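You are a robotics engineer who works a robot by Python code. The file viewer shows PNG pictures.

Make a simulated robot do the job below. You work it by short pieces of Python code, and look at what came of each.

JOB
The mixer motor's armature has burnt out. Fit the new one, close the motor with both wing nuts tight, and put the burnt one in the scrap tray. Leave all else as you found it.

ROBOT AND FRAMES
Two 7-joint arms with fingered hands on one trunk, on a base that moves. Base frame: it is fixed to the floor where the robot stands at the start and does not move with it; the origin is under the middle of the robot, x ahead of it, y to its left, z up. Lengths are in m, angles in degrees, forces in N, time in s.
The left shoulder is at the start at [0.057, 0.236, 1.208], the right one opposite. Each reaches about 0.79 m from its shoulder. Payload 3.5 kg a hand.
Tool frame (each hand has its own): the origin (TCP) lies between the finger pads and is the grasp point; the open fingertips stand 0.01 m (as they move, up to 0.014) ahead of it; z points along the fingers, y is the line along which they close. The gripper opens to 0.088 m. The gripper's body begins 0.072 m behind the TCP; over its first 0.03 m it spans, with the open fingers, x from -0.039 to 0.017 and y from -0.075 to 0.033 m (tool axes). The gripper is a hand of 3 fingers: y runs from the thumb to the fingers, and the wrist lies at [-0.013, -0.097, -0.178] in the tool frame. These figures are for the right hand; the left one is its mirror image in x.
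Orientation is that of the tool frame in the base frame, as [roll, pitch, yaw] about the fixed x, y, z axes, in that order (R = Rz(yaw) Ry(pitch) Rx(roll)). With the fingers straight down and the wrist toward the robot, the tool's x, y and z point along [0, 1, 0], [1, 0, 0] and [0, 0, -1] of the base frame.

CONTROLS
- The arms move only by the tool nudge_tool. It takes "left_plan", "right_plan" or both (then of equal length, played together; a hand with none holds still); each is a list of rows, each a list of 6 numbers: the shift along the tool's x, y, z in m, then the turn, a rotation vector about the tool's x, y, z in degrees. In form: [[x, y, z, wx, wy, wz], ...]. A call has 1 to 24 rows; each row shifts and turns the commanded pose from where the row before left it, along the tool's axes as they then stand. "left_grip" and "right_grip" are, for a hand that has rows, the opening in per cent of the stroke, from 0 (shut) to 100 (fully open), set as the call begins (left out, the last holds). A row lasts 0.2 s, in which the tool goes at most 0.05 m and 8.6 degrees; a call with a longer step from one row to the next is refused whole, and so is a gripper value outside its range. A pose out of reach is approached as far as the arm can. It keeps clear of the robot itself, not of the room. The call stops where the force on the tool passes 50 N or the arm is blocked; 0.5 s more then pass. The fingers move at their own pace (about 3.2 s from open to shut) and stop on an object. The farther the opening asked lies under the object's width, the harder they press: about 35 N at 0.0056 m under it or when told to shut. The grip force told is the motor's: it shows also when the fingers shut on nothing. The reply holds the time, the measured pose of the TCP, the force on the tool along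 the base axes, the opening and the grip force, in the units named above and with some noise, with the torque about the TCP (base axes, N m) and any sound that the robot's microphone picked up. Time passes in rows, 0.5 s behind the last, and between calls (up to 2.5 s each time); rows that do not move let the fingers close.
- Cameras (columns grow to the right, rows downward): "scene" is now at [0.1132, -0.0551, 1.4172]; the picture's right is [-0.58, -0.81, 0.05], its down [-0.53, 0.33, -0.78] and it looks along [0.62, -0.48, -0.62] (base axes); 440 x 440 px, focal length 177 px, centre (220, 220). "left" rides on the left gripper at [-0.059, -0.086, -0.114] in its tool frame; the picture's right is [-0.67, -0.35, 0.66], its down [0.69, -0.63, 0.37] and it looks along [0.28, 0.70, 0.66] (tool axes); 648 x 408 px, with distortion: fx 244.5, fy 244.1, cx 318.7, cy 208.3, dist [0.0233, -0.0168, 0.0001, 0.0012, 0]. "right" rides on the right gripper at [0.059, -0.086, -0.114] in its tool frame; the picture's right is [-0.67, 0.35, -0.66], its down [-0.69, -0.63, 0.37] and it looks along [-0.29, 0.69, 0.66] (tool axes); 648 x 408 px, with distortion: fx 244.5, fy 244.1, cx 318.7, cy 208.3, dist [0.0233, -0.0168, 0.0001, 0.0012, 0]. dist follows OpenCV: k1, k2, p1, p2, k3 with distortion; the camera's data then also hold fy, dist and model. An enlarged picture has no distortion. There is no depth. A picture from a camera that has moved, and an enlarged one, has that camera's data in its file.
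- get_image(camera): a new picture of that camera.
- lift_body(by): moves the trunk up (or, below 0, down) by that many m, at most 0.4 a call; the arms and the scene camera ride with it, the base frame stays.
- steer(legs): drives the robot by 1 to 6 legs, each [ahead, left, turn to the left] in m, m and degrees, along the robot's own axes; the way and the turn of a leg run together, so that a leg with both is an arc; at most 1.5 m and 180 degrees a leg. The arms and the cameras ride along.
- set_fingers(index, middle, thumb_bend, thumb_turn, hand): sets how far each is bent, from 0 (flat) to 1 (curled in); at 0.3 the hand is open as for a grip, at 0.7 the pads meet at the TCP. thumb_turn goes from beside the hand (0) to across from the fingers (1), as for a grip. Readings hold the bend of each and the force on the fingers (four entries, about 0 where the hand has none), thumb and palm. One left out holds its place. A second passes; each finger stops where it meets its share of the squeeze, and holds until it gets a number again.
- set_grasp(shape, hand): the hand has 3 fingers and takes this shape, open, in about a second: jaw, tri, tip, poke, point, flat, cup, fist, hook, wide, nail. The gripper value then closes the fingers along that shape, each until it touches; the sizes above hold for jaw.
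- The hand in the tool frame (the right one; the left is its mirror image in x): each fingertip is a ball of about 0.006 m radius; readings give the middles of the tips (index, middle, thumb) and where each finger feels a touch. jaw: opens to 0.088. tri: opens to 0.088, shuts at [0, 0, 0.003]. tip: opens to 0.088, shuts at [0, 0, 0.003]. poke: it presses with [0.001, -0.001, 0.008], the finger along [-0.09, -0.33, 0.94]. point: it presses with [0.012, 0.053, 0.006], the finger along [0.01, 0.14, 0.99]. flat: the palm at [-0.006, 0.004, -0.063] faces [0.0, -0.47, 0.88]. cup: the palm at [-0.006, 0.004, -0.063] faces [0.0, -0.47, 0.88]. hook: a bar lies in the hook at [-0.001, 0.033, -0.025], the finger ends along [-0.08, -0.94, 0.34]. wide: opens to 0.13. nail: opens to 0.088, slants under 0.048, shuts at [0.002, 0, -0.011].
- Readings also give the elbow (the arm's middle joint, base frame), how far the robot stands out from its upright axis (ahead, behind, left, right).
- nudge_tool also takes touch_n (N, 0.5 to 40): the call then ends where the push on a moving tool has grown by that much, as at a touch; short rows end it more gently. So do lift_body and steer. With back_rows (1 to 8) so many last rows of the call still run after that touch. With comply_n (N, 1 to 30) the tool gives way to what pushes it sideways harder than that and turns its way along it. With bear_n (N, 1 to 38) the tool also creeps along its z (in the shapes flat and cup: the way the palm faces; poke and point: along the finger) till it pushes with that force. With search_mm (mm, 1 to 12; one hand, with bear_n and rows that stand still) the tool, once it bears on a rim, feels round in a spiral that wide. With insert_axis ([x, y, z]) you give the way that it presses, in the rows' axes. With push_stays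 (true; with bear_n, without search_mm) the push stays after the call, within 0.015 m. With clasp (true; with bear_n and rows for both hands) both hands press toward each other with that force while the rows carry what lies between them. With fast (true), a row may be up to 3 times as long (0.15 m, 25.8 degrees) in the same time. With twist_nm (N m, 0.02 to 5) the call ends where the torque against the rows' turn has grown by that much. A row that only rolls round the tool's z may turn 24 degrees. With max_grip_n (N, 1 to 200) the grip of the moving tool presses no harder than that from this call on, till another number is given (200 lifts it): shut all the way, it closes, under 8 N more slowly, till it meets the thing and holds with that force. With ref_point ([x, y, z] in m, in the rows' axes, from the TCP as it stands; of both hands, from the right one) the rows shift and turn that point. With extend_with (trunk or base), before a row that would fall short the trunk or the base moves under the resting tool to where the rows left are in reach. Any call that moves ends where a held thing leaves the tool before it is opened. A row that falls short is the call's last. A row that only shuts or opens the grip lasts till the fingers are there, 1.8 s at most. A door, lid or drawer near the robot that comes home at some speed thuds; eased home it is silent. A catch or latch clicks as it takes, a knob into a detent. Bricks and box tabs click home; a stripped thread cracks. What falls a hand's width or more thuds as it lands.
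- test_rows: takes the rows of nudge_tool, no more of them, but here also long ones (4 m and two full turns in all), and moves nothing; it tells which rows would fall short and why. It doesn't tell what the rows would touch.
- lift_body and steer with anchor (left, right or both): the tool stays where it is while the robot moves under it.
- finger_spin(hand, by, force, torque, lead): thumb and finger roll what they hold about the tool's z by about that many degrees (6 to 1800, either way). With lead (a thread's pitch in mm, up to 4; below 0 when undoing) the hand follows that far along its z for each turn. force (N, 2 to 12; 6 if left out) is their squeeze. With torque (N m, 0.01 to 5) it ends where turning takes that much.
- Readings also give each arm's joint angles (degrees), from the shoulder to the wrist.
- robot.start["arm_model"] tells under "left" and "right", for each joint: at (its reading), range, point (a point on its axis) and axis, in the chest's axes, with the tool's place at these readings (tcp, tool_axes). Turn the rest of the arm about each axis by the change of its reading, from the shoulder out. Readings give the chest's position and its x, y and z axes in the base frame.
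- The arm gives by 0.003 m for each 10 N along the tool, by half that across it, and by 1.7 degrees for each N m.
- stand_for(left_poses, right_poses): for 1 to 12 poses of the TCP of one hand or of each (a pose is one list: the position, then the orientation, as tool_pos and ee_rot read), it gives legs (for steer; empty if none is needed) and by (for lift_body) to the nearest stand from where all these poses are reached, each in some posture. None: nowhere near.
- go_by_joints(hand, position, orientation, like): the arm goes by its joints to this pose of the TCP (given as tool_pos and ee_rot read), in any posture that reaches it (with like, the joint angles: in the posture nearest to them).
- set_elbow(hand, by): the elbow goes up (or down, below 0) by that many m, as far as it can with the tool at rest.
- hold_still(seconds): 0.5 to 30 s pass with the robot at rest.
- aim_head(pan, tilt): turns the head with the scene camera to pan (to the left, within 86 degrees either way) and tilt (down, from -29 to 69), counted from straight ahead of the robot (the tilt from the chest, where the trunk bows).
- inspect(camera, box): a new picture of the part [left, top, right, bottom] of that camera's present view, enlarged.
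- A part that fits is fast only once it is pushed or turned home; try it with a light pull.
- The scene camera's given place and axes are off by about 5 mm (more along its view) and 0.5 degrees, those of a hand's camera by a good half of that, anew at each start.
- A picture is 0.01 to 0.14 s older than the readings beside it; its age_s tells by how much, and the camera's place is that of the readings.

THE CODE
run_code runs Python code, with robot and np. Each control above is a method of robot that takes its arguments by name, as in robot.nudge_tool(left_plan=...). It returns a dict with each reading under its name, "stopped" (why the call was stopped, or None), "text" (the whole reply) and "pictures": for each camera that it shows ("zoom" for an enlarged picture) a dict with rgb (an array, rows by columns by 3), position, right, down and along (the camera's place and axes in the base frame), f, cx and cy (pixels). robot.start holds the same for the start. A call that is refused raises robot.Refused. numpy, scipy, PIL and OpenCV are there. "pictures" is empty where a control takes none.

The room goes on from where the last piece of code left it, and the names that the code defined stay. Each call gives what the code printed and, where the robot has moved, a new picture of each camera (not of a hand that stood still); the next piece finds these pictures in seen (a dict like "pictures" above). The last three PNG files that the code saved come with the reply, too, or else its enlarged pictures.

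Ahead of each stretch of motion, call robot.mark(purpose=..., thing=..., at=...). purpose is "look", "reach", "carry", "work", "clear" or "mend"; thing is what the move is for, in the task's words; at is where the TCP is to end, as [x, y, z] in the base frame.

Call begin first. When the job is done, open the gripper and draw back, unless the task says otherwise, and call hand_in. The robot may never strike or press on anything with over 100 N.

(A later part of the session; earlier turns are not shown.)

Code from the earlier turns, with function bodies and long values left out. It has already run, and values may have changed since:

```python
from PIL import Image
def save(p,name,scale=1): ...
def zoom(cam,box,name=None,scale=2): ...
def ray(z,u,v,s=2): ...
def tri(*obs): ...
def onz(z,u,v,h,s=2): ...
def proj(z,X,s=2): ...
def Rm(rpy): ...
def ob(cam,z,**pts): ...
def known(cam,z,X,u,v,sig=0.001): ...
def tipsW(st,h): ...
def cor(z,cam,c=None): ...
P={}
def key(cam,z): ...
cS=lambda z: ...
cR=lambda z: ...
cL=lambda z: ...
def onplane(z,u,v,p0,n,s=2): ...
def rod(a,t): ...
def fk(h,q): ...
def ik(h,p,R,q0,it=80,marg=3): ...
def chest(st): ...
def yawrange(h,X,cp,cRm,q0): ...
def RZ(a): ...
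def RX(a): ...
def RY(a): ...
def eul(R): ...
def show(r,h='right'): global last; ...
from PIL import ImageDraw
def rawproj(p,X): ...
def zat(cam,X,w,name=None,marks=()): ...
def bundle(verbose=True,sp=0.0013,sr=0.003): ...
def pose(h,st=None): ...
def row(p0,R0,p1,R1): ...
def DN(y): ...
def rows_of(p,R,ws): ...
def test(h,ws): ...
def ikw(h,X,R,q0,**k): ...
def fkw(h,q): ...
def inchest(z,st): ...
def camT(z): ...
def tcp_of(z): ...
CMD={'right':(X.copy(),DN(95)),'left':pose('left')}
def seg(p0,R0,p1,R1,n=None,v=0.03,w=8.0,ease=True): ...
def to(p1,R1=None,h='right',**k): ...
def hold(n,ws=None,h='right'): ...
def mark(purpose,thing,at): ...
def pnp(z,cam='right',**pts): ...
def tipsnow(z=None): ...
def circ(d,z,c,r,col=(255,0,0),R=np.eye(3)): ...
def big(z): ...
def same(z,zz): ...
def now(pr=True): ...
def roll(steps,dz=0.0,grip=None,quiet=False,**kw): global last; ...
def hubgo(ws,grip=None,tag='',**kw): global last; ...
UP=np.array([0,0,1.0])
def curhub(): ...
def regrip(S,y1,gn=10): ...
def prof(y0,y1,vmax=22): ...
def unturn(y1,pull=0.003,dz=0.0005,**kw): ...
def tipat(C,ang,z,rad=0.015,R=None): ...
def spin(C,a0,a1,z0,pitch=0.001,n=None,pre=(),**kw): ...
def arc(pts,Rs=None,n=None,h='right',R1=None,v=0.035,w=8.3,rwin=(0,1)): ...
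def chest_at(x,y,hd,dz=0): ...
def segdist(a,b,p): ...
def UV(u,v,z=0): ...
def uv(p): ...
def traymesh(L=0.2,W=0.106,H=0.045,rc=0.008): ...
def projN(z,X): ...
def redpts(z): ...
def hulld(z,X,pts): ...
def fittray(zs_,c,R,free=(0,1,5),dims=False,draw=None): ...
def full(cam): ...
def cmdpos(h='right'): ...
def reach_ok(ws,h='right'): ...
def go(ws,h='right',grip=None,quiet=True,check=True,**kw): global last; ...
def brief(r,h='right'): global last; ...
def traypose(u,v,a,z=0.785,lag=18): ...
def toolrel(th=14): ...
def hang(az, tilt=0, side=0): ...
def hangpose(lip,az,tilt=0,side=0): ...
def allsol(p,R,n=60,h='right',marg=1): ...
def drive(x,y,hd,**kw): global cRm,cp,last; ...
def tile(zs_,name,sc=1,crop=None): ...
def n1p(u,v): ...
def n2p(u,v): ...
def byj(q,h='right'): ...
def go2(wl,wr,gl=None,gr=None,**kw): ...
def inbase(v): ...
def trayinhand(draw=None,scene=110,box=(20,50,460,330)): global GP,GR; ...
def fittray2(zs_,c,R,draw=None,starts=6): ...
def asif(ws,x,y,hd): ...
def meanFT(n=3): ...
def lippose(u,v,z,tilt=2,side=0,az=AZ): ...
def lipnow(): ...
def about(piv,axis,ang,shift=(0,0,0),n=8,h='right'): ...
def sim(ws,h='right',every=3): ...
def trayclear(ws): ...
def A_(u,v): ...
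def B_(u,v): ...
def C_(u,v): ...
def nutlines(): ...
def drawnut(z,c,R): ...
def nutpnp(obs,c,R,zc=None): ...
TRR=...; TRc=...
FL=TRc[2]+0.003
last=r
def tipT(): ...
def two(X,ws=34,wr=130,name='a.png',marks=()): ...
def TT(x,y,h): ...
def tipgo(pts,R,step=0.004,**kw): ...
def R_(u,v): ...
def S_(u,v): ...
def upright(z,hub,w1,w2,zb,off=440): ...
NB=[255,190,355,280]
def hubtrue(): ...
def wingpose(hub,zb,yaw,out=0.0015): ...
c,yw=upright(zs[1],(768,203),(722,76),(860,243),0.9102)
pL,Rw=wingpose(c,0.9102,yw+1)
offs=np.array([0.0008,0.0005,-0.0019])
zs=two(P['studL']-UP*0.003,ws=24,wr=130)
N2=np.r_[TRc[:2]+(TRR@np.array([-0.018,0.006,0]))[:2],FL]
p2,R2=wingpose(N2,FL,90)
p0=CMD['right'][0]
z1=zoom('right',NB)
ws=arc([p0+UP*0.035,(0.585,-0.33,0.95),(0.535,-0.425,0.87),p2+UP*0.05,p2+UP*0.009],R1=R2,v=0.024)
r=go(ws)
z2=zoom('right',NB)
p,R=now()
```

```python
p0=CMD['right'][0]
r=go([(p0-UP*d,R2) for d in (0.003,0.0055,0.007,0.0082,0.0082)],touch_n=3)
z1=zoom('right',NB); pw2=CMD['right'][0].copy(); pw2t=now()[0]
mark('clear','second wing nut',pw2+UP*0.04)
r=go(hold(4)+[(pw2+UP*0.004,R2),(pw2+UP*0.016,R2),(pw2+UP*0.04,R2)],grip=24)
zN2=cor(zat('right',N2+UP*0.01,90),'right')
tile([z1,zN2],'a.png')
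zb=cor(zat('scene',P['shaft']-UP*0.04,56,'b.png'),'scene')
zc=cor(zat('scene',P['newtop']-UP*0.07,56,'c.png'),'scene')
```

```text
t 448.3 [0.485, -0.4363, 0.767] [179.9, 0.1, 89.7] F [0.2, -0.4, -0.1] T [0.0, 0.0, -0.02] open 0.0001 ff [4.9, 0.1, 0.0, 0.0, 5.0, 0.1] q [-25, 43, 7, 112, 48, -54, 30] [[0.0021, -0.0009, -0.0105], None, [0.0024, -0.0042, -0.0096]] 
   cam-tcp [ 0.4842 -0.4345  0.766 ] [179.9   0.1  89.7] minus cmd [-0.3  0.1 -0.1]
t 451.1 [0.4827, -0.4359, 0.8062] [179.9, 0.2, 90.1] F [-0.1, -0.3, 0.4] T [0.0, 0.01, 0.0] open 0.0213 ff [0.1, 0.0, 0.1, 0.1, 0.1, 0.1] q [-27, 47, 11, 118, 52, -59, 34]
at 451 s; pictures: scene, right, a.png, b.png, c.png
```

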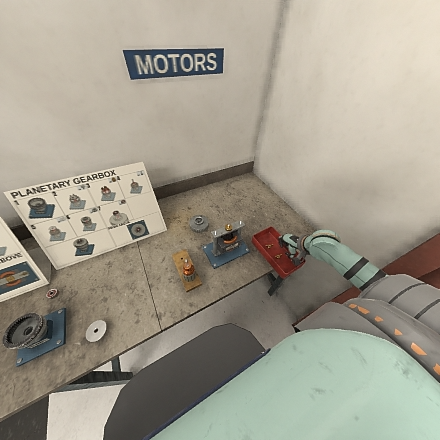

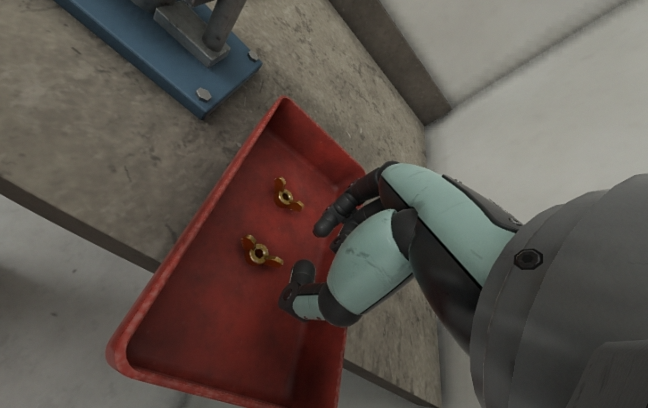

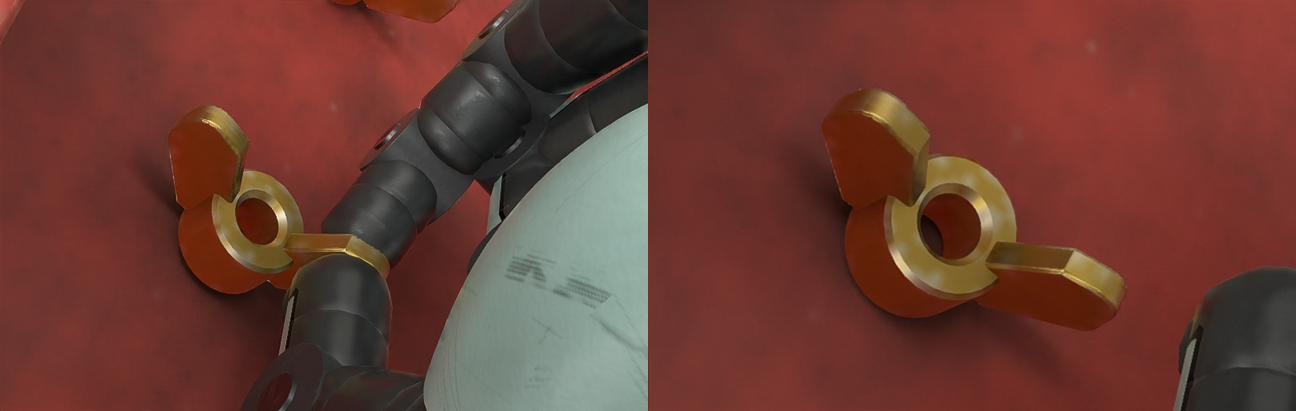

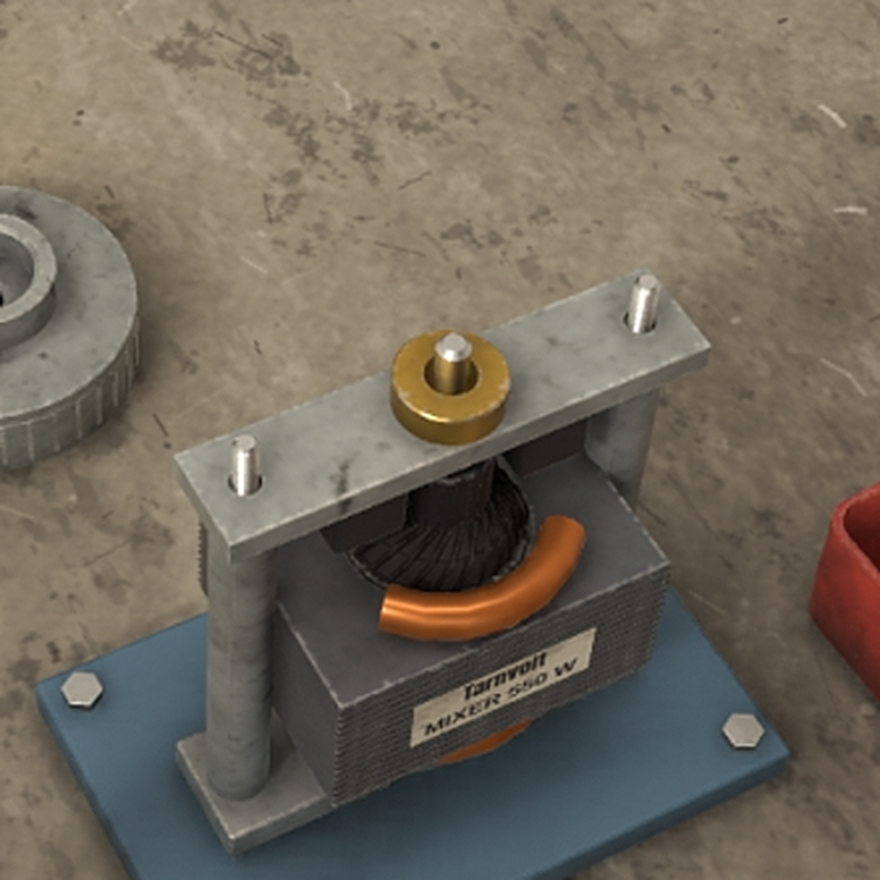

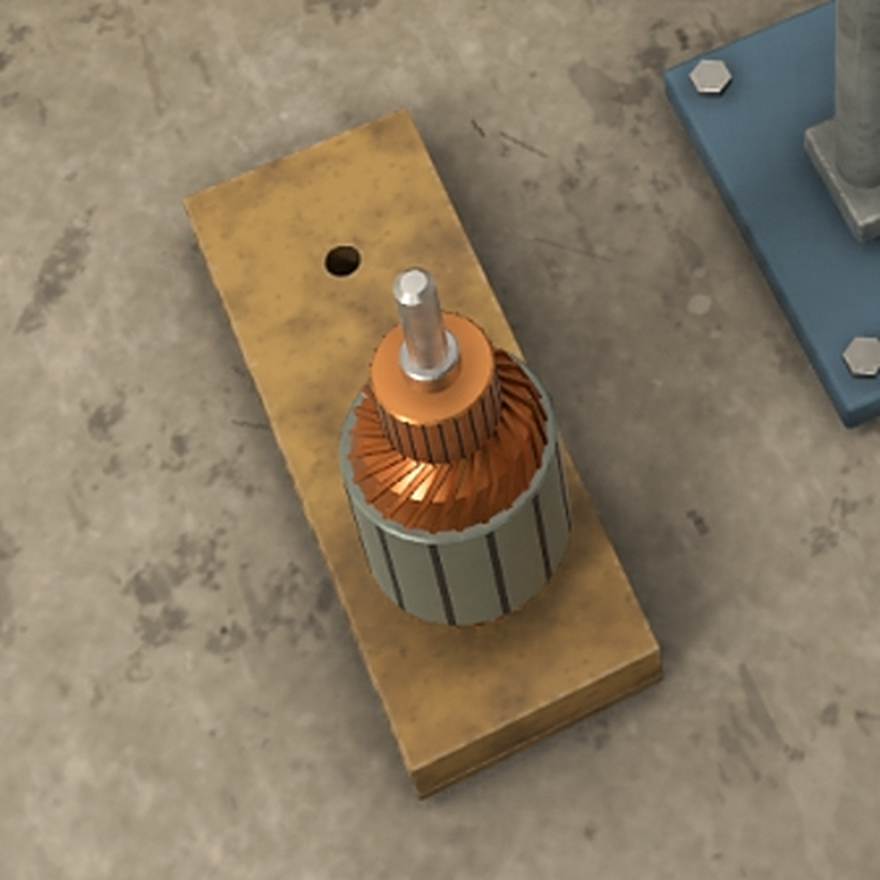

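```python
N2,yN2=upright(zN2,(952-648,222),(868-648,98),(1075-648,260),FL,off=0)
BC=np.array([0.5835,-0.2318,0.9045]); RB=DN(98.6)
mark('reach','motor bridge',BC)
ws=arc([(0.50,-0.42,0.90),(0.55,-0.32,0.975),BC+UP*0.055],R1=RB,v=0.04)
r=go(ws)
r=robot.set_grasp(shape='jaw',hand='right'); brief(r)
now()
z=cor(zat('right',BC,230,'a.png',marks=['cFL','cFR','cBL','cBR','shaft','studL','studR']),'right')
# plate thickness from the scene picture
for nm,(u,v) in dict(top=(230,545),bot=(231,562)).items():
    p,d=ray(zb,u,v,2); t=((P['cFL']-p)[:2]@d[:2])/(d[:2]@d[:2]); print(nm,p+t*d)
```

```text
nut [ 0.483  -0.42    0.7626] wing mid [ 0.4807 -0.4161  0.7828] yaw 93.5
t 453.8 [0.5814, -0.2335, 0.9605] [-180.0, 0.1, 98.5] F [-0.3, 0.2, -0.5] T [0.01, 0.02, -0.01] open 0.0213 ff [0.1, 0.0, 0.0, 0.0, 0.0, 0.1] q [24, 60, -19, 131, 72, -103, 82]  
t 454.7 [0.5816, -0.2334, 0.9603] [-180.0, 0.1, 98.5] F [0.1, 0.2, 0.7] T [0.0, -0.04, 0.01] open 0.0828 ff [0.0, 0.0, 0.0, 0.0, 0.0, 0.1] q [23, 60, -19, 131, 72, -103, 82]  
   cam-tcp [ 0.5839 -0.233   0.9588] [179.9   0.1  98.6] minus cmd [ 0.4 -1.2 -0.7]
a.png cFL 196 174
a.png cFR 934 757
a.png cBL 350 30
a.png cBR 999 582
a.png shaft 738 377
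a.png studL 394 115
a.png studR 982 617
top [ 0.5605 -0.1717  0.9062]
bot [ 0.5604 -0.172   0.8998]
at 455 s; pictures: scene, right, a.png
```

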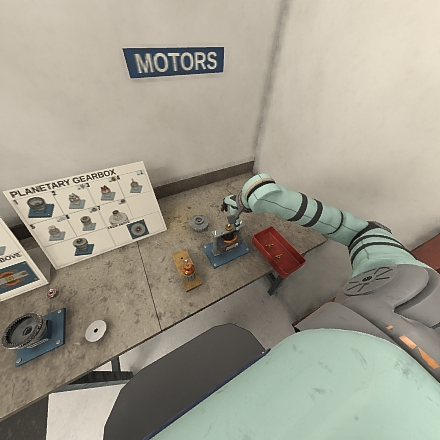

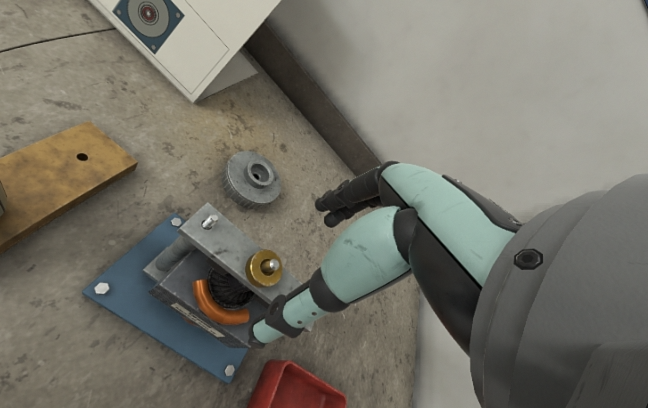

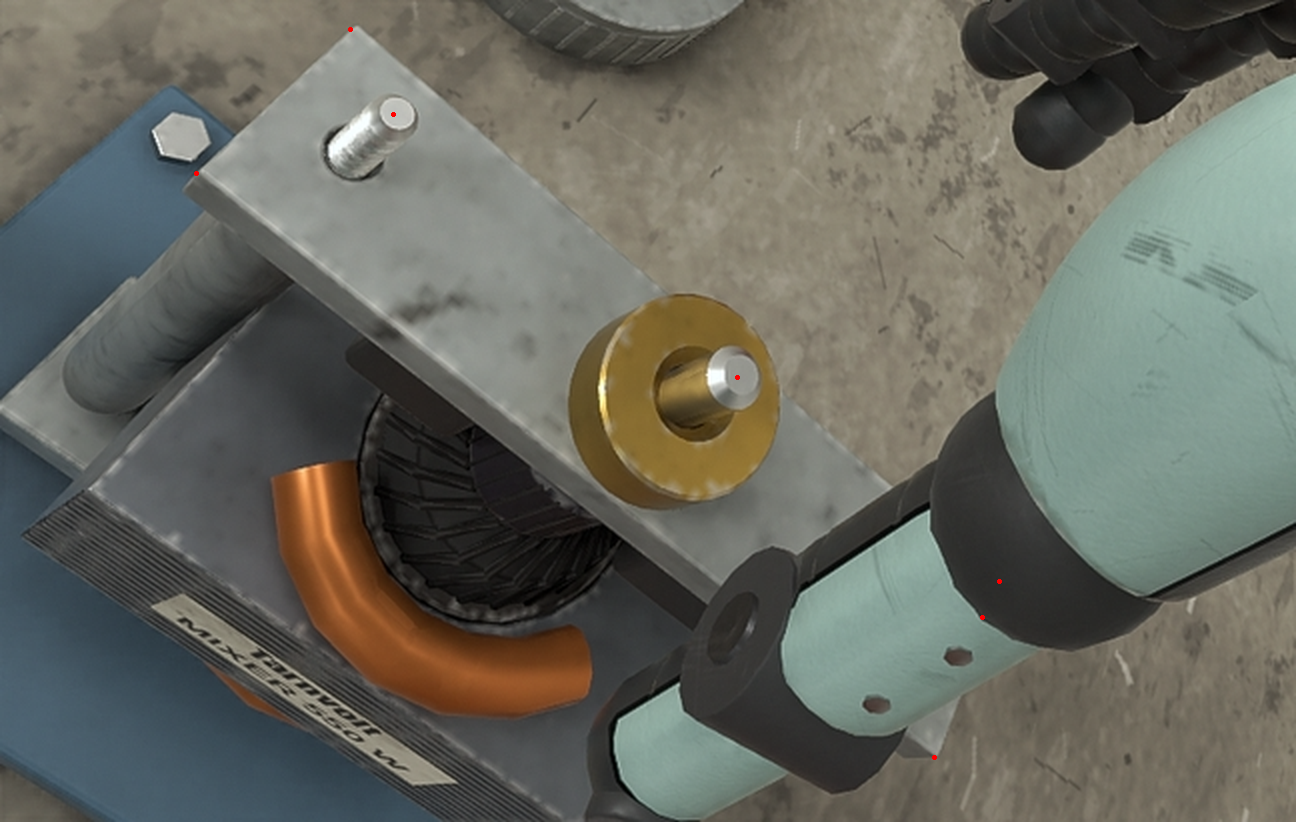

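```python
pb=np.array([0.5830,-0.2312,0.9100])
r=go(to(pb,n=9),grip=44); print(r['right_fingertips'])
p,R=now()
for t in r['right_fingertips']: print((RB.T@(p+R@np.array(t)-np.array([0.5835,-0.2318,0.903]))*1000).round(1))
zs=two(BC,ws=40,wr=200)
```

```text
t 457.0 [0.5823, -0.2312, 0.9099] [-180.0, 0.1, 98.5] F [-1.0, 0.1, 0.4] T [0.01, -0.03, 0.01] open 0.0385 ff [0.0, 0.1, 0.1, 0.0, 0.0, 0.0] q [19, 56, -22, 128, 60, -96, 78]  
[[0.0039, 0.0257, 0.0031], [-0.0089, 0.0256, 0.003], [0.0012, -0.0257, 0.0017]]
   cam-tcp [ 0.5837 -0.2309  0.9092] [-180.     0.    98.5] minus cmd [ 0.7  0.3 -0.8]
[ 4.7 26.  -3.1]
[-8.1 25.9 -3.2]
[  2.1 -25.4  -4.5]
at 457 s; pictures: scene, right, a.png
```

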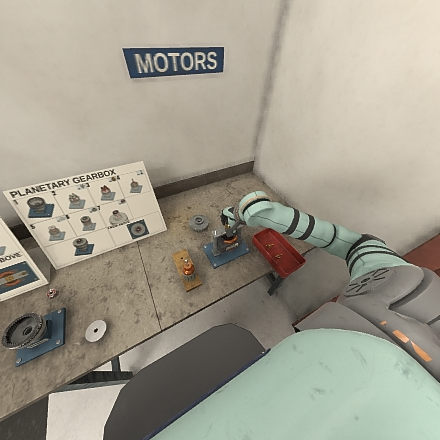

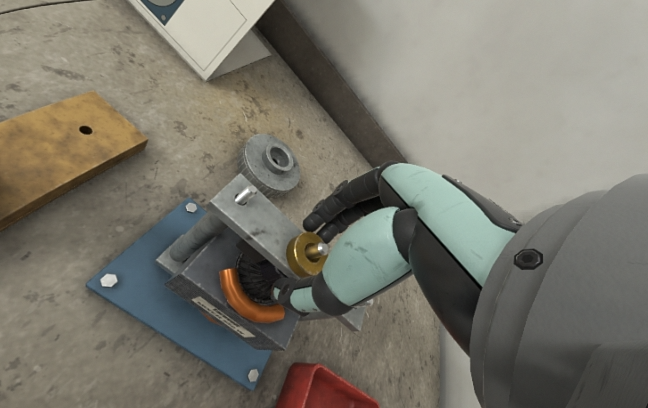

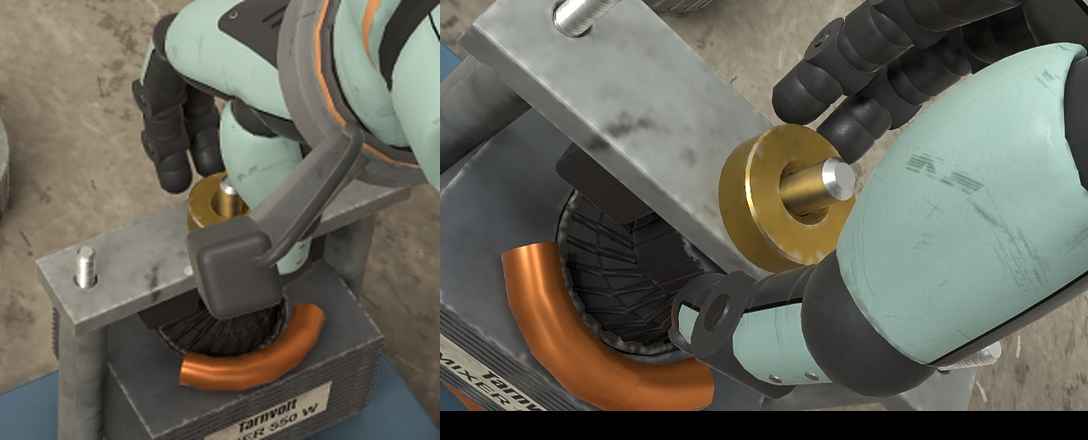

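```python
pb=pb-UP*0.0039
r=go([(pb+UP*0.001,RB)]+[(pb,RB)]*6,grip=0,max_grip_n=20); print(r['right_fingertips'])
pBt,RBt=now()
BB=[200,150,400,330]
zB0=cor(zoom('right',BB),'right')
BP=UV(0.62,-0.50,0.785)
mark('carry','motor bridge',BP)
if min(r['right_finger forces'][i] for i in (0,1,4))>3:
    r=go([(pb+UP*d,RB) for d in (0.002,0.004,0.006,0.008,0.008,0.008)],touch_n=8); print(r['right_fingertips'])
    now()
zB1=cor(zoom('right',BB),'right')
tile([zB0,zB1],'a.png')
```

```text
t 458.5 [0.5829, -0.232, 0.9066] [179.9, 0.1, 98.5] F [0.47, 0.56, 0.16] T [-0.01, -0.04, 0.01] open 0.0207 ff [12.0, 6.5, 0.0, 0.0, 17.9, 0.0] q [18, 56, -22, 128, 60, -95, 77] [[0.0034, 0.0124, 0.0023], [-0.0107, 0.0133, 0.0027], [0.0004, -0.0151, 0.0021]] 
[[0.0037, 0.0158, 0.0029], [-0.0096, 0.0173, 0.0029], [-0.0001, -0.0182, 0.0014]]
   cam-tcp [ 0.5833 -0.2308  0.9052] [-180.     0.2   98.5] minus cmd [ 0.3  0.4 -0.9]
t 460.0 [0.5824, -0.231, 0.9148] [179.9, 0.1, 98.5] F [-0.01, 0.44, -1.47] T [-0.01, 0.0, -0.04] open 0.0205 ff [11.9, 6.3, 0.1, 0.0, 18.1, 0.1] q [19, 56, -22, 128, 62, -96, 78] [[0.0041, 0.013, 0.0029], [-0.0095, 0.0129, 0.0031], [0.0006, -0.0146, 0.0022]] 
[[0.0037, 0.0158, 0.0029], [-0.0096, 0.0173, 0.0029], [0.0001, -0.0185, 0.0019]]
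   cam-tcp [ 0.5837 -0.2294  0.9141] [-179.9    0.1   98.5] minus cmd [ 0.7  1.8 -0. ]
at 460 s; pictures: scene, right, a.png
```

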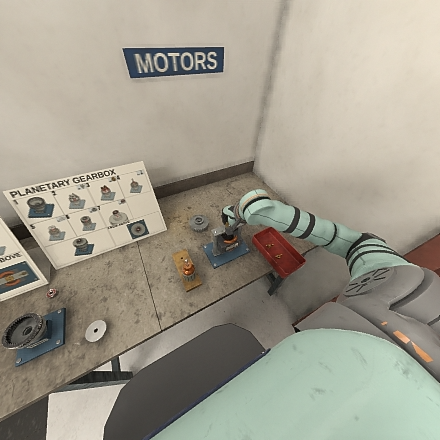

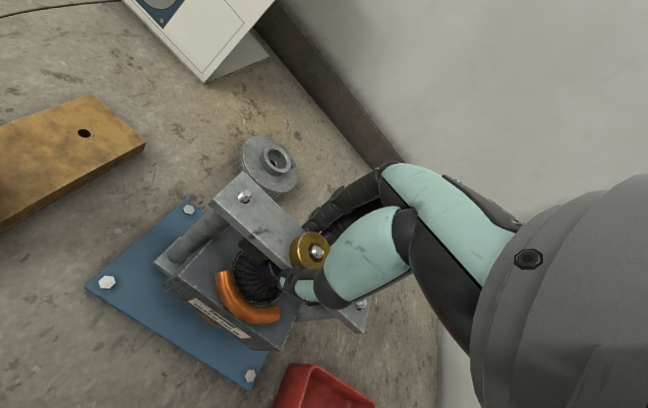

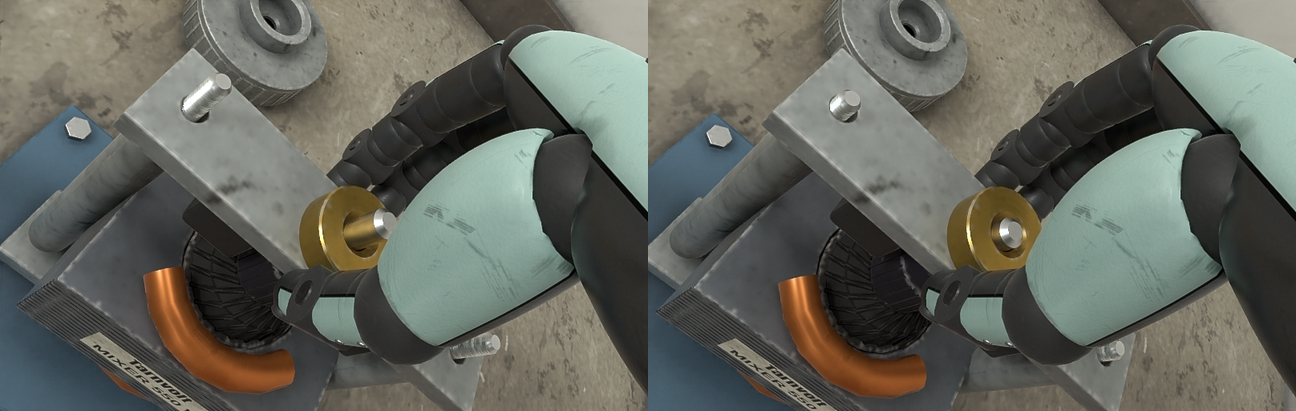

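```python
r=go([(pb+UP*d+np.array([0,-0.0005,0]),RB) for d in (0.012,0.016,0.02,0.025,0.03)],touch_n=8)
now(); zB2=cor(zoom('right',BB),'right')
assert not r['stopped']
cp,cRm=chest(last)
ws=arc([pb+UP*0.075,UV(0.60,-0.44,0.96),BP+UP*0.09,BP+UP*0.025],v=0.028); print(len(ws))
r=go(ws); print(r['right_fingertips']); p,R=now()
zB3=cor(zoom('right',BB),'right'); tile([zB2,zB3],'a.png')
zs_=cor(zat('scene',p-UP*0.01,50,'b.png'),'scene')
```

```text
t 461.4 [0.582, -0.2324, 0.9377] [179.9, 0.1, 98.5] F [0.7, 0.3, -2.0] T [0.0, 0.03, 0.02] open 0.0201 ff [11.9, 6.3, 0.1, 0.0, 18.0, 0.0] q [21, 58, -20, 130, 66, -100, 80] [[0.0037, 0.0126, 0.0036], [-0.0107, 0.013, 0.0025], [0.0, -0.0144, 0.0017]] 
   cam-tcp [ 0.5841 -0.2311  0.9354] [180.    0.1  98.5] minus cmd [ 1.1  0.6 -0.7]
16
t 465.0 [0.6867, -0.4029, 0.8103] [-180.0, 0.0, 98.5] F [0.0, 0.4, -1.7] T [0.02, 0.01, 0.0] open 0.0201 ff [11.9, 6.3, 0.0, 0.0, 18.1, 0.1] q [16, 51, -10, 83, 64, -60, 23] [[0.0046, 0.0128, 0.0027], [-0.0101, 0.0133, 0.0027], [-0.0013, -0.0145, 0.0015]] 
[[0.0037, 0.0158, 0.0029], [-0.0096, 0.0173, 0.0029], [0.0001, -0.0185, 0.0019]]
   cam-tcp [ 0.6874 -0.4031  0.8085] [-180.    -0.    98.5] minus cmd [-0.4 -1.4 -1.5]
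at 465 s; pictures: scene, right, a.png, b.png
```

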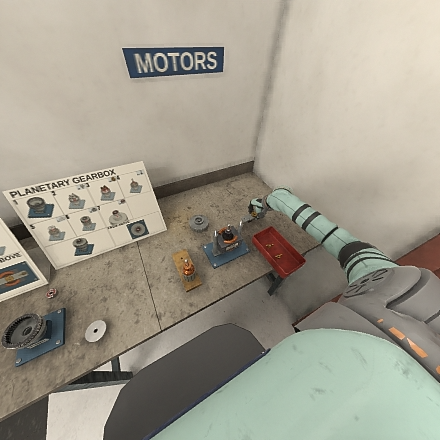

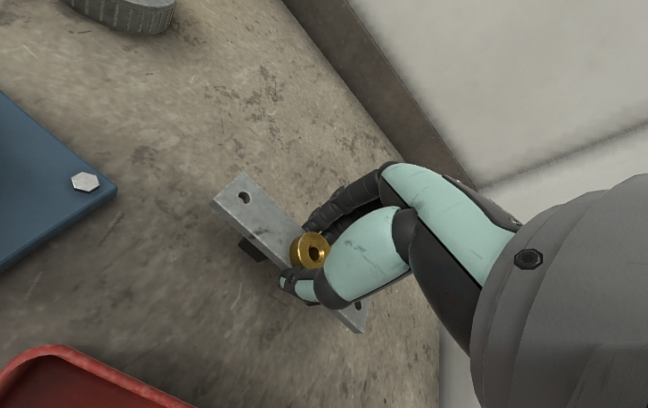

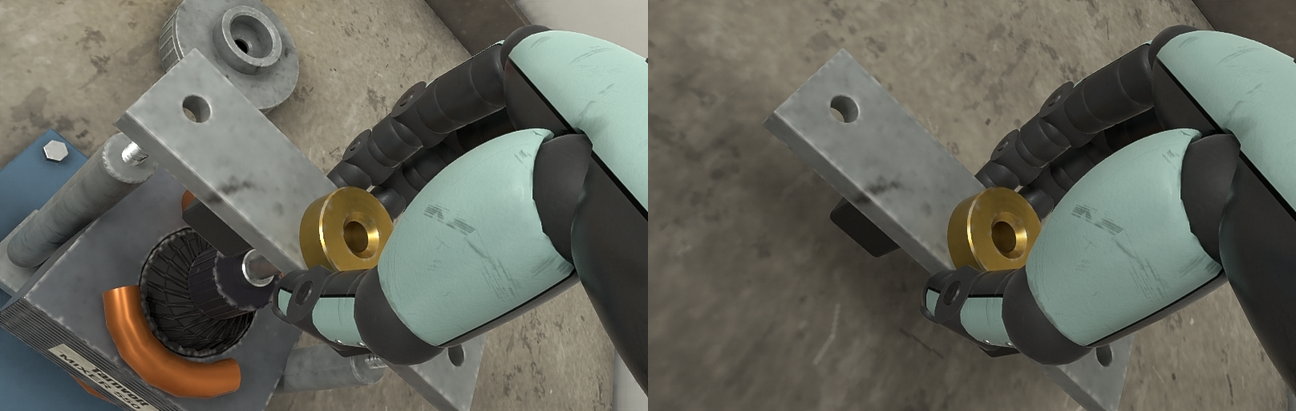

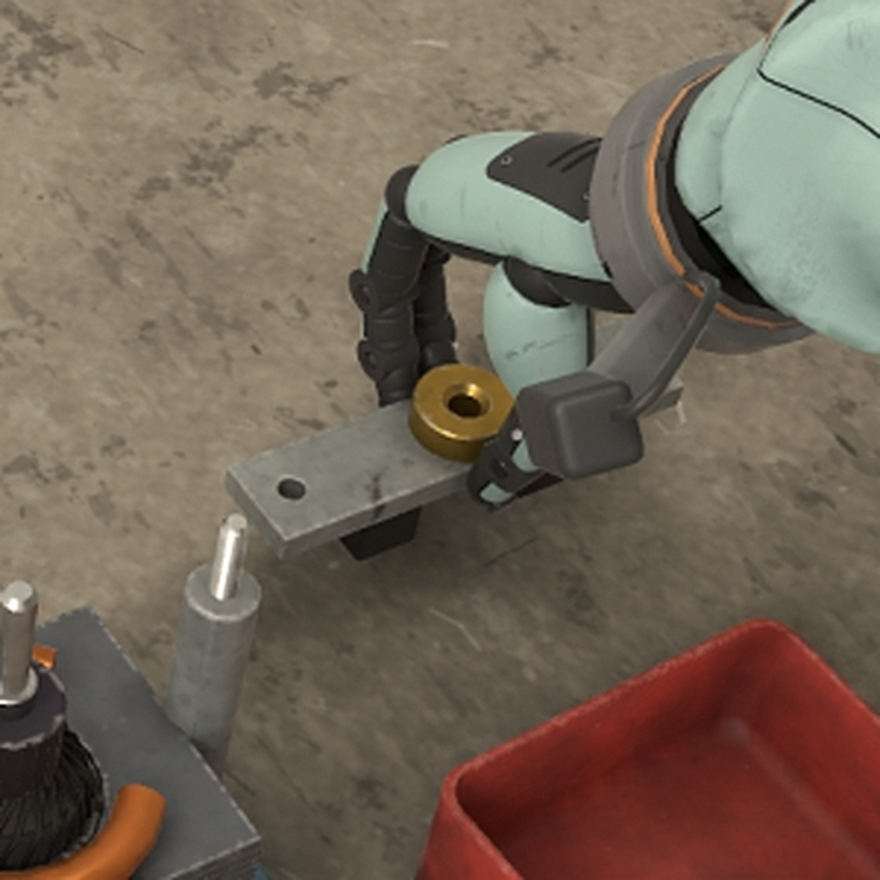

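```python
p0=CMD['right'][0]
for h in (0.016,0.02,0.024,0.028):
    zz=p[2]-0.0052-h
    a=onz(zs_,359,560,zz); b=onz(zs_,413,539,zz); c=onz(zB3,829-648,219,zz,1); d=onz(zB3,878-648,258,zz,1)
    print(h,[(RB.T@(q-p)*1000).round(1)[:2] for q in (a,b,c,d)])
r=go([(p0-UP*d,RB) for d in [0.004,0.008,0.011]+list(np.arange(0.013,0.034,0.0015))],touch_n=3)
p,R=now(); print('block height',p[2]-0.0052-0.760)
zB3=cor(zoom('right',BB),'right'); tile([zB3],'a.png')
```

```text
0.016 [array([ 34.3, -13.2]), array([ 17.6, -13.5]), array([ 32.7, -13.6]), array([ 15.4, -13.1])]
0.02 [array([ 31.9, -10.7]), array([ 15., -11.]), array([ 32. , -11.5]), array([ 14.1, -11. ])]
0.024 [array([29.4, -8.1]), array([12.4, -8.5]), array([31.2, -9.4]), array([12.9, -8.9])]
0.028 [array([26.9, -5.6]), array([ 9.9, -6. ]), array([30.5, -7.3]), array([11.7, -6.8])]
t 468.3 [0.6883, -0.4042, 0.7863] [179.9, 0.1, 98.5] F [0.4, 0.2, 0.0] T [-0.01, 0.0, 0.0] open 0.0203 ff [11.8, 7.6, 0.0, 0.0, 19.5, 0.1] q [16, 49, -11, 79, 63, -57, 20] [[0.0046, 0.0126, 0.003], [-0.0093, 0.013, 0.0029], [-0.0009, -0.0156, 0.0021]] ["stopped in row 14 (right hand): the force on the tool changed by as much as was asked; the commanded pose now lies on the row's line, as far along as the tool got"]
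   cam-tcp [ 0.6891 -0.402   0.7855] [180.    0.1  98.6] minus cmd [ 0.8  2.2 -0.8]
block height 0.02029942455504119
at 468 s; pictures: scene, right, a.png
```

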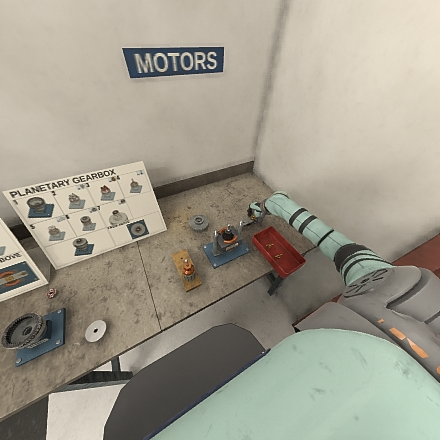

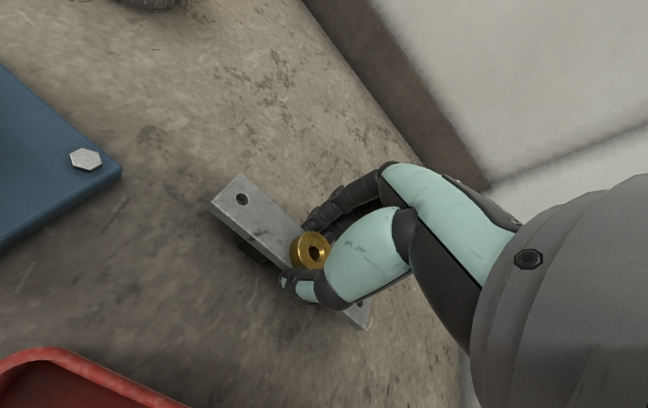

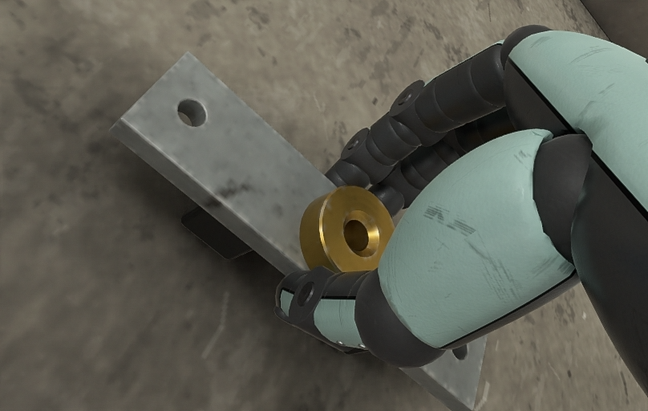

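```python
pBP,_=now(); pBPc=CMD['right'][0].copy()
zA=cor(zat('scene',P['shaft']-UP*0.04,40,'a.png',marks=['shaft','studL','studR']),'scene')
def circ(z,c,r,d,col=(0,255,0),s=2,ax=None):
    t=np.linspace(0,2*np.pi,49); pts=np.array(c)+np.c_[r*np.cos(t),r*np.sin(t),0*t]
    d.line([tuple(v*s) for v in projN(z,pts)],fill=col)
def drawarm(z,top,prof_,name,s=2):
    im=Image.fromarray(z['rgb']); im=im.resize((im.width*s,im.height*s),Image.LANCZOS); d=ImageDraw.Draw(im)
    for dz,r in prof_: circ(z,top-UP*dz,r,d,s=s)
    if name: im.save(name)
    return im
AP=[(0.001,0.004),(0.029,0.006),(0.034,0.013),(0.052,0.013),(0.068,0.0225),(0.108,0.0225)]
drawarm(zA,P['shaft'],AP,'a.png'); drawarm(zc,P['newtop'],AP,'b.png')
```

```text
cam-tcp [ 0.6891 -0.402   0.7855] [180.    0.1  98.6] minus cmd [ 0.8  2.2 -0.8]
a.png shaft 464 296
a.png studL 171 435
a.png studR 736 211
at 468 s; pictures: a.png, b.png
```

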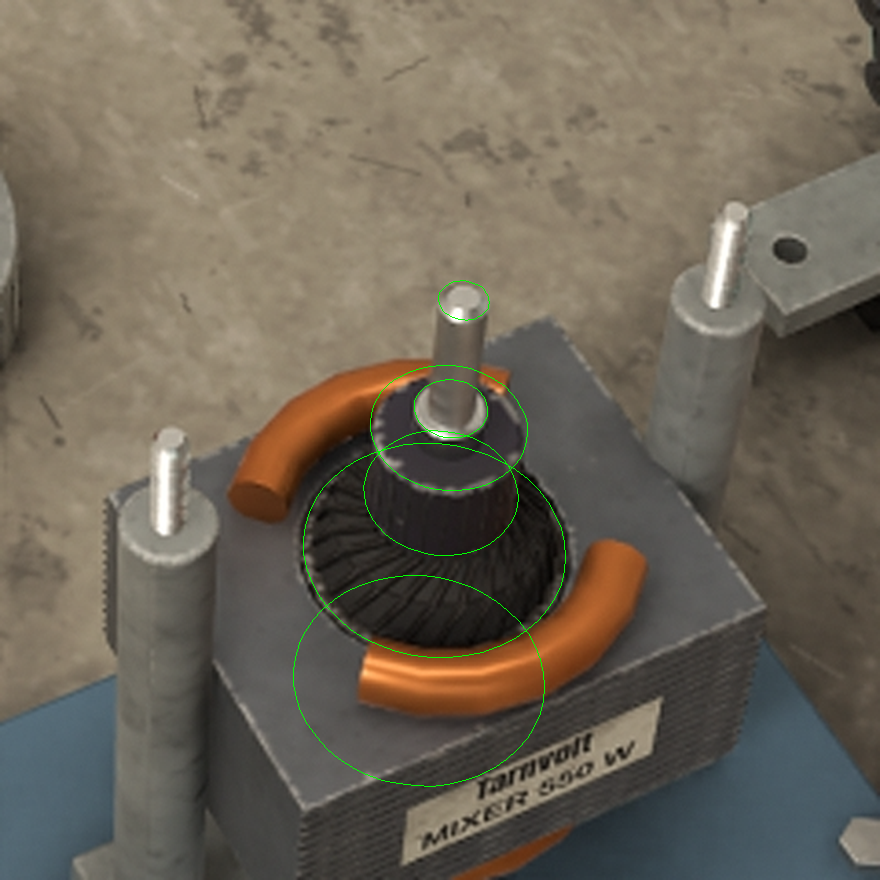

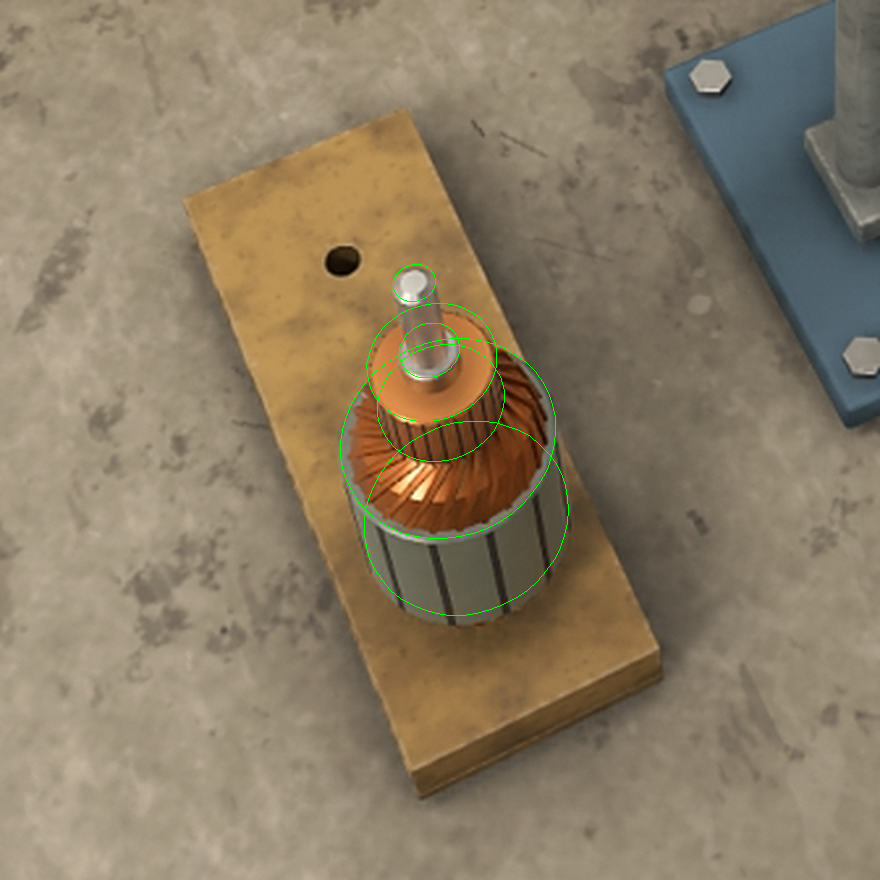

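```python
GA=np.array([-0.0013,0,0]); MC=np.array([0.5835,-0.2318]); HO=np.array([0.5917,-0.0490])
RA=DN(105)
pa=np.r_[MC,0.885]-RA@GA
mark('clear','motor bridge',pBPc+UP*0.04)
r=go(hold(4)+[(pBPc+UP*0.005,RB),(pBPc+UP*0.018,RB),(pBPc+UP*0.04,RB)],grip=48)
zBP=cor(zat('right',pBP,260),'right')
mark('reach','burnt armature',pa)
cp,cRm=chest(last)
ws=arc([pBPc+UP*0.13,(0.62,-0.30,0.975),pa+UP*0.075,pa+UP*0.03,pa+UP*0.001],R1=RA,v=0.03)
print(len(ws))
r=go(ws); p,R=now()
for t in r['right_fingertips']: print((RA.T@(p+R@np.array(t)-np.r_[MC,0.882])*1000).round(1))
zs=two(np.r_[MC,0.89],ws=40,wr=200,marks=[P['shaft']])
tile([zBP],'b.png')
RH=DN(135)
sim([(pa+UP*d,RA) for d in (0.05,0.1,0.16)]+seg(pa+UP*0.16,RA,np.r_[HO,1.04],RH,n=4)+[(np.r_[HO,z],RH) for z in (0.98,0.92,0.874)],every=1)
```

```text
t 471.2 [0.6866, -0.4025, 0.8261] [179.9, 0.1, 98.5] F [0.4, -0.5, -0.5] T [-0.02, -0.01, -0.01] open 0.0414 ff [0.1, 0.1, 0.1, 0.0, 0.1, 0.0] q [16, 53, -9, 85, 65, -62, 25]  
16
t 474.8 [0.5825, -0.2278, 0.8861] [-179.8, 0.1, 105.3] F [-0.2, 0.0, 0.1] T [-0.05, 0.03, 0.01] open 0.0414 ff [0.0, 0.0, 0.0, 0.0, 0.0, 0.0] q [16, 55, -23, 125, 58, -87, 66]  
   cam-tcp [ 0.5839 -0.2279  0.8863] [-179.7    0.   105.2] minus cmd [0.8 2.6 0.3]
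[ 8.6 28.3 -1.4]
[-5.6 29.  -0.7]
[  4.3 -26.9  -2.9]
    0 True [ 20.  60. -20. 128.  67. -92.  70.] [ 0.25 -0.53  1.05]
    1 True [ 26.  64. -18. 131.  78. -98.  75.] [ 0.26 -0.54  1.08]
    2 True [  34.   70.  -16.  132.   91. -103.   80.] [ 0.28 -0.55  1.13]
    3 True [  40.   66.  -22.  131.   90. -104.   78.] [ 0.31 -0.54  1.12]
    4 True [  48.   59.  -29.  127.   90. -104.   74.] [ 0.35 -0.51  1.11]
    5 True [  54.   51.  -34.  123.   89. -103.   68.] [ 0.38 -0.47  1.1 ]
    6 True [  58.   46.  -37.  118.   88. -101.   63.] [ 0.4  -0.44  1.1 ]
    7 True [ 50.  43. -39. 117.  78. -95.  58.] [ 0.38 -0.44  1.06]
    8 True [ 42.  40. -41. 114.  68. -88.  51.] [ 0.36 -0.44  1.03]
    9 True [ 38.  38. -43. 109.  61. -81.  46.] [ 0.34 -0.43  1.01]
at 475 s; pictures: scene, right, a.png, b.png
```

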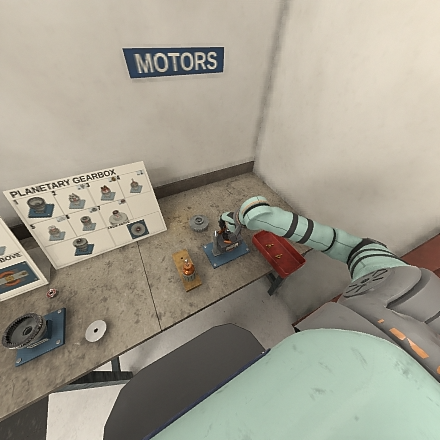

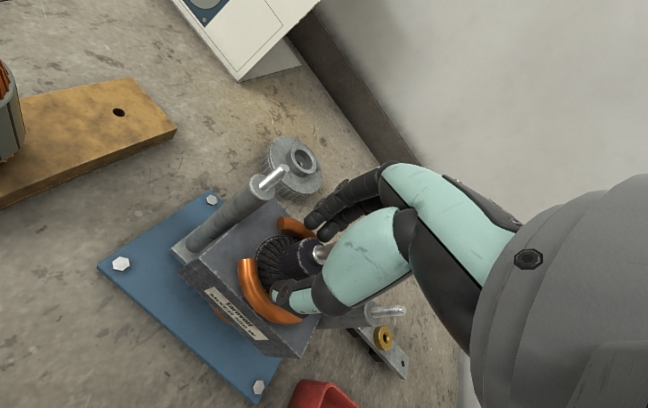

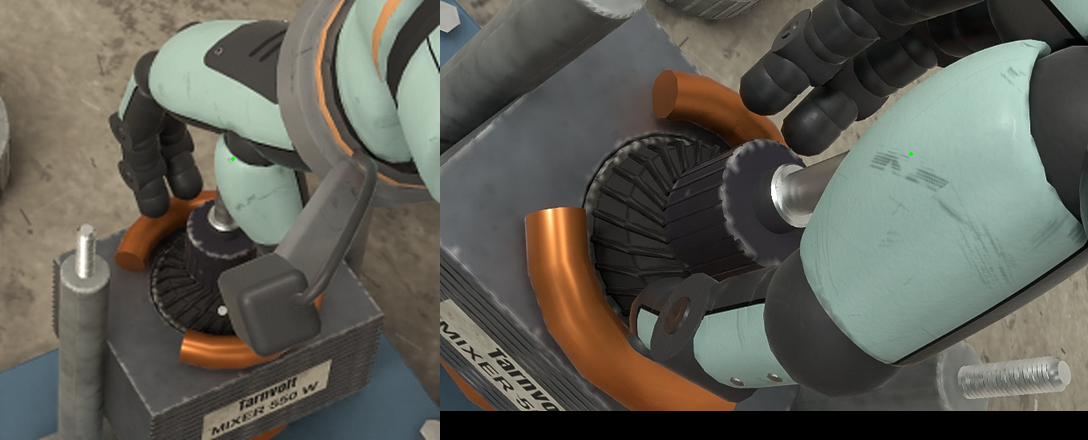

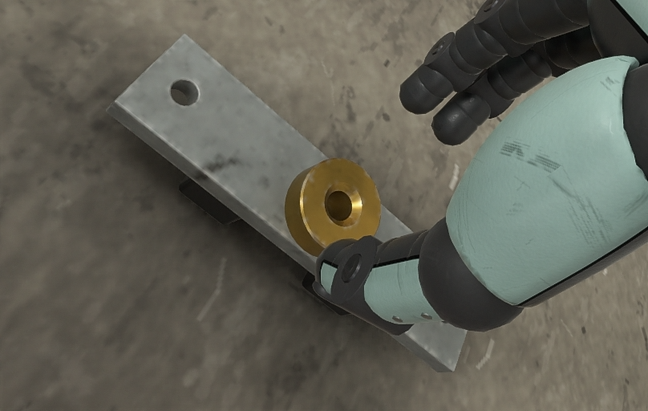

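```python
pac=pa+np.array([-0.0006,-0.0024,0.0])
r=go([(pac,RA)]*7,grip=0,max_grip_n=30); print(r['right_fingertips'])
pAt,_=now(); print('axis in tool',RA.T@(np.r_[MC,pAt[2]]-pAt))
AB=[220,190,380,310]
zA0=cor(zoom('right',AB),'right')
mark('carry','burnt armature',np.r_[HO,0.874])
if min(r['right_finger forces'][i] for i in (0,1,4))>3:
    r=go([(pac+UP*d,RA) for d in (0.002,0.004,0.007,0.01,0.01,0.01,0.01)],touch_n=14); print(r['right_fingertips'])
    now()
zA1=cor(zoom('right',AB),'right')
tile([zA0,zA1],'a.png')
```

```text
t 476.7 [0.5813, -0.2302, 0.8854] [-179.9, 0.0, 105.3] F [0.14, 0.59, 0.08] T [-0.01, -0.06, 0.01] open 0.0139 ff [15.4, 10.5, 0.1, 0.1, 17.3, 0.0] q [16, 55, -23, 125, 58, -86, 66] [[0.0059, 0.0066, 0.0024], [-0.0098, 0.012, 0.0037], [-0.0006, -0.0107, 0.0018]] 
[[0.0078, 0.0094, 0.0017], [-0.0107, 0.0158, 0.0039], [-0.0006, -0.0143, 0.0019]]
   cam-tcp [ 0.5815 -0.2299  0.8839] [-179.7   -0.1  105.2] minus cmd [-1.   3.  -1.1]
axis in tool [-0.0023  0.0014  0.    ]
t 478.2 [0.5817, -0.2289, 0.8913] [-179.6, -0.1, 105.2] F [-1.79, 4.27, -11.37] T [0.02, -0.01, -0.01] open 0.0124 ff [19.9, 14.1, 0.0, 0.0, 24.2, 0.1] q [16, 56, -23, 126, 59, -87, 67] [[0.0064, 0.0081, 0.0032], [-0.0074, 0.0119, 0.0036], [0.0002, -0.0106, 0.0025]] 
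[[0.0076, 0.0099, 0.0027], [-0.0084, 0.0153, 0.0049], [0.0005, -0.0144, 0.002]]
   cam-tcp [ 0.582  -0.2289  0.8893] [-179.5   -0.1  105.2] minus cmd [-0.6  4.  -5.7]
at 478 s; pictures: scene, right, a.png
```

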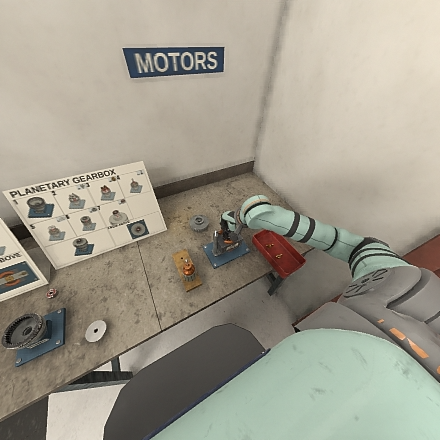

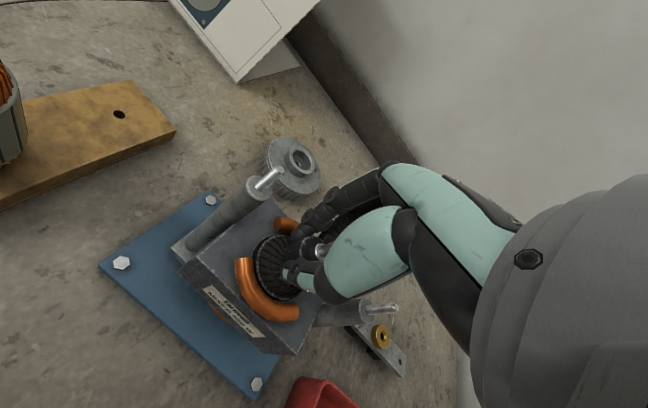

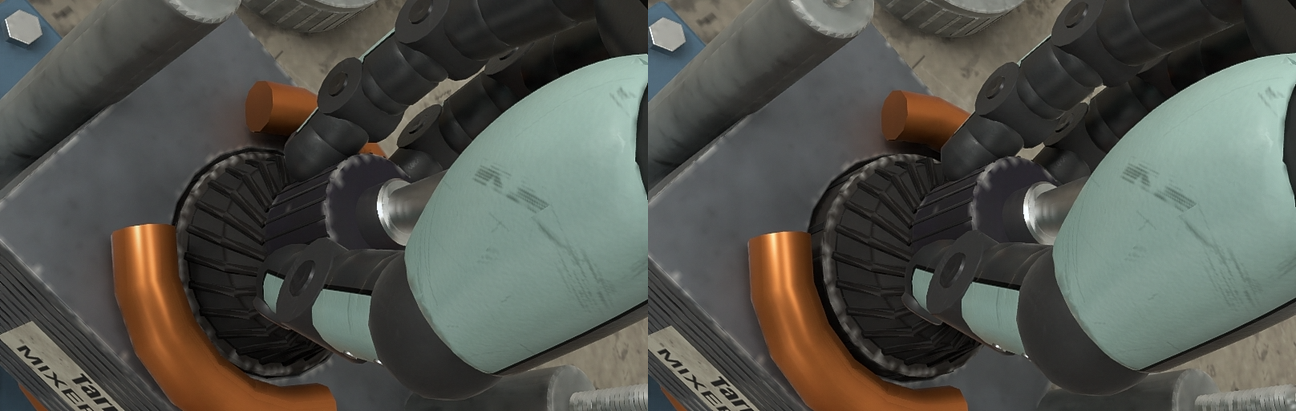

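```python
pac=pac+np.array([-0.0004,0.001,0])
r=go([(pac+UP*d,RA) for d in (0.012,0.016,0.021,0.026,0.03,0.032,0.032,0.032,0.032)],touch_n=10); print(r['right_fingertips'])
now(); zA2=cor(zoom('right',AB),'right')
r=robot.hold_still(seconds=2); brief(r); print(r['right_fingertips'])
zA3=cor(zoom('right',AB),'right')
tile([zA2,zA3],'a.png')
zs_=cor(zat('scene',np.r_[MC,0.89],50,'b.png'),'scene')
```

```text
t 480.2 [0.5803, -0.2306, 0.9175] [-179.7, -0.1, 105.1] F [-0.15, -0.03, -7.69] T [0.07, 0.0, 0.01] open 0.0121 ff [19.5, 16.0, 0.1, 0.1, 23.9, 0.1] q [18, 57, -20, 128, 64, -92, 69] [[0.0047, 0.0082, 0.0024], [-0.0085, 0.0127, 0.0028], [0.0001, -0.0112, 0.0027]] 
[[0.0057, 0.0101, 0.0025], [-0.0084, 0.0153, 0.0049], [0.0005, -0.0144, 0.002]]
   cam-tcp [ 0.583  -0.2298  0.9179] [-179.7   -0.1  105.1] minus cmd [0.9 2.1 0.9]
t 482.2 [0.5802, -0.2306, 0.9174] [-179.7, -0.1, 105.1] F [0.09, 0.21, -7.81] T [0.02, 0.03, -0.03] open 0.012 ff [19.3, 16.1, 0.1, 0.0, 23.8, 0.1] q [18, 57, -20, 128, 64, -92, 69] [[0.0045, 0.0081, 0.0031], [-0.009, 0.0117, 0.0036], [-0.0002, -0.011, 0.0017]] 
[[0.0057, 0.0101, 0.0025], [-0.0105, 0.0146, 0.0049], [0.0005, -0.0144, 0.002]]
at 482 s; pictures: scene, right, a.png, b.png
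```

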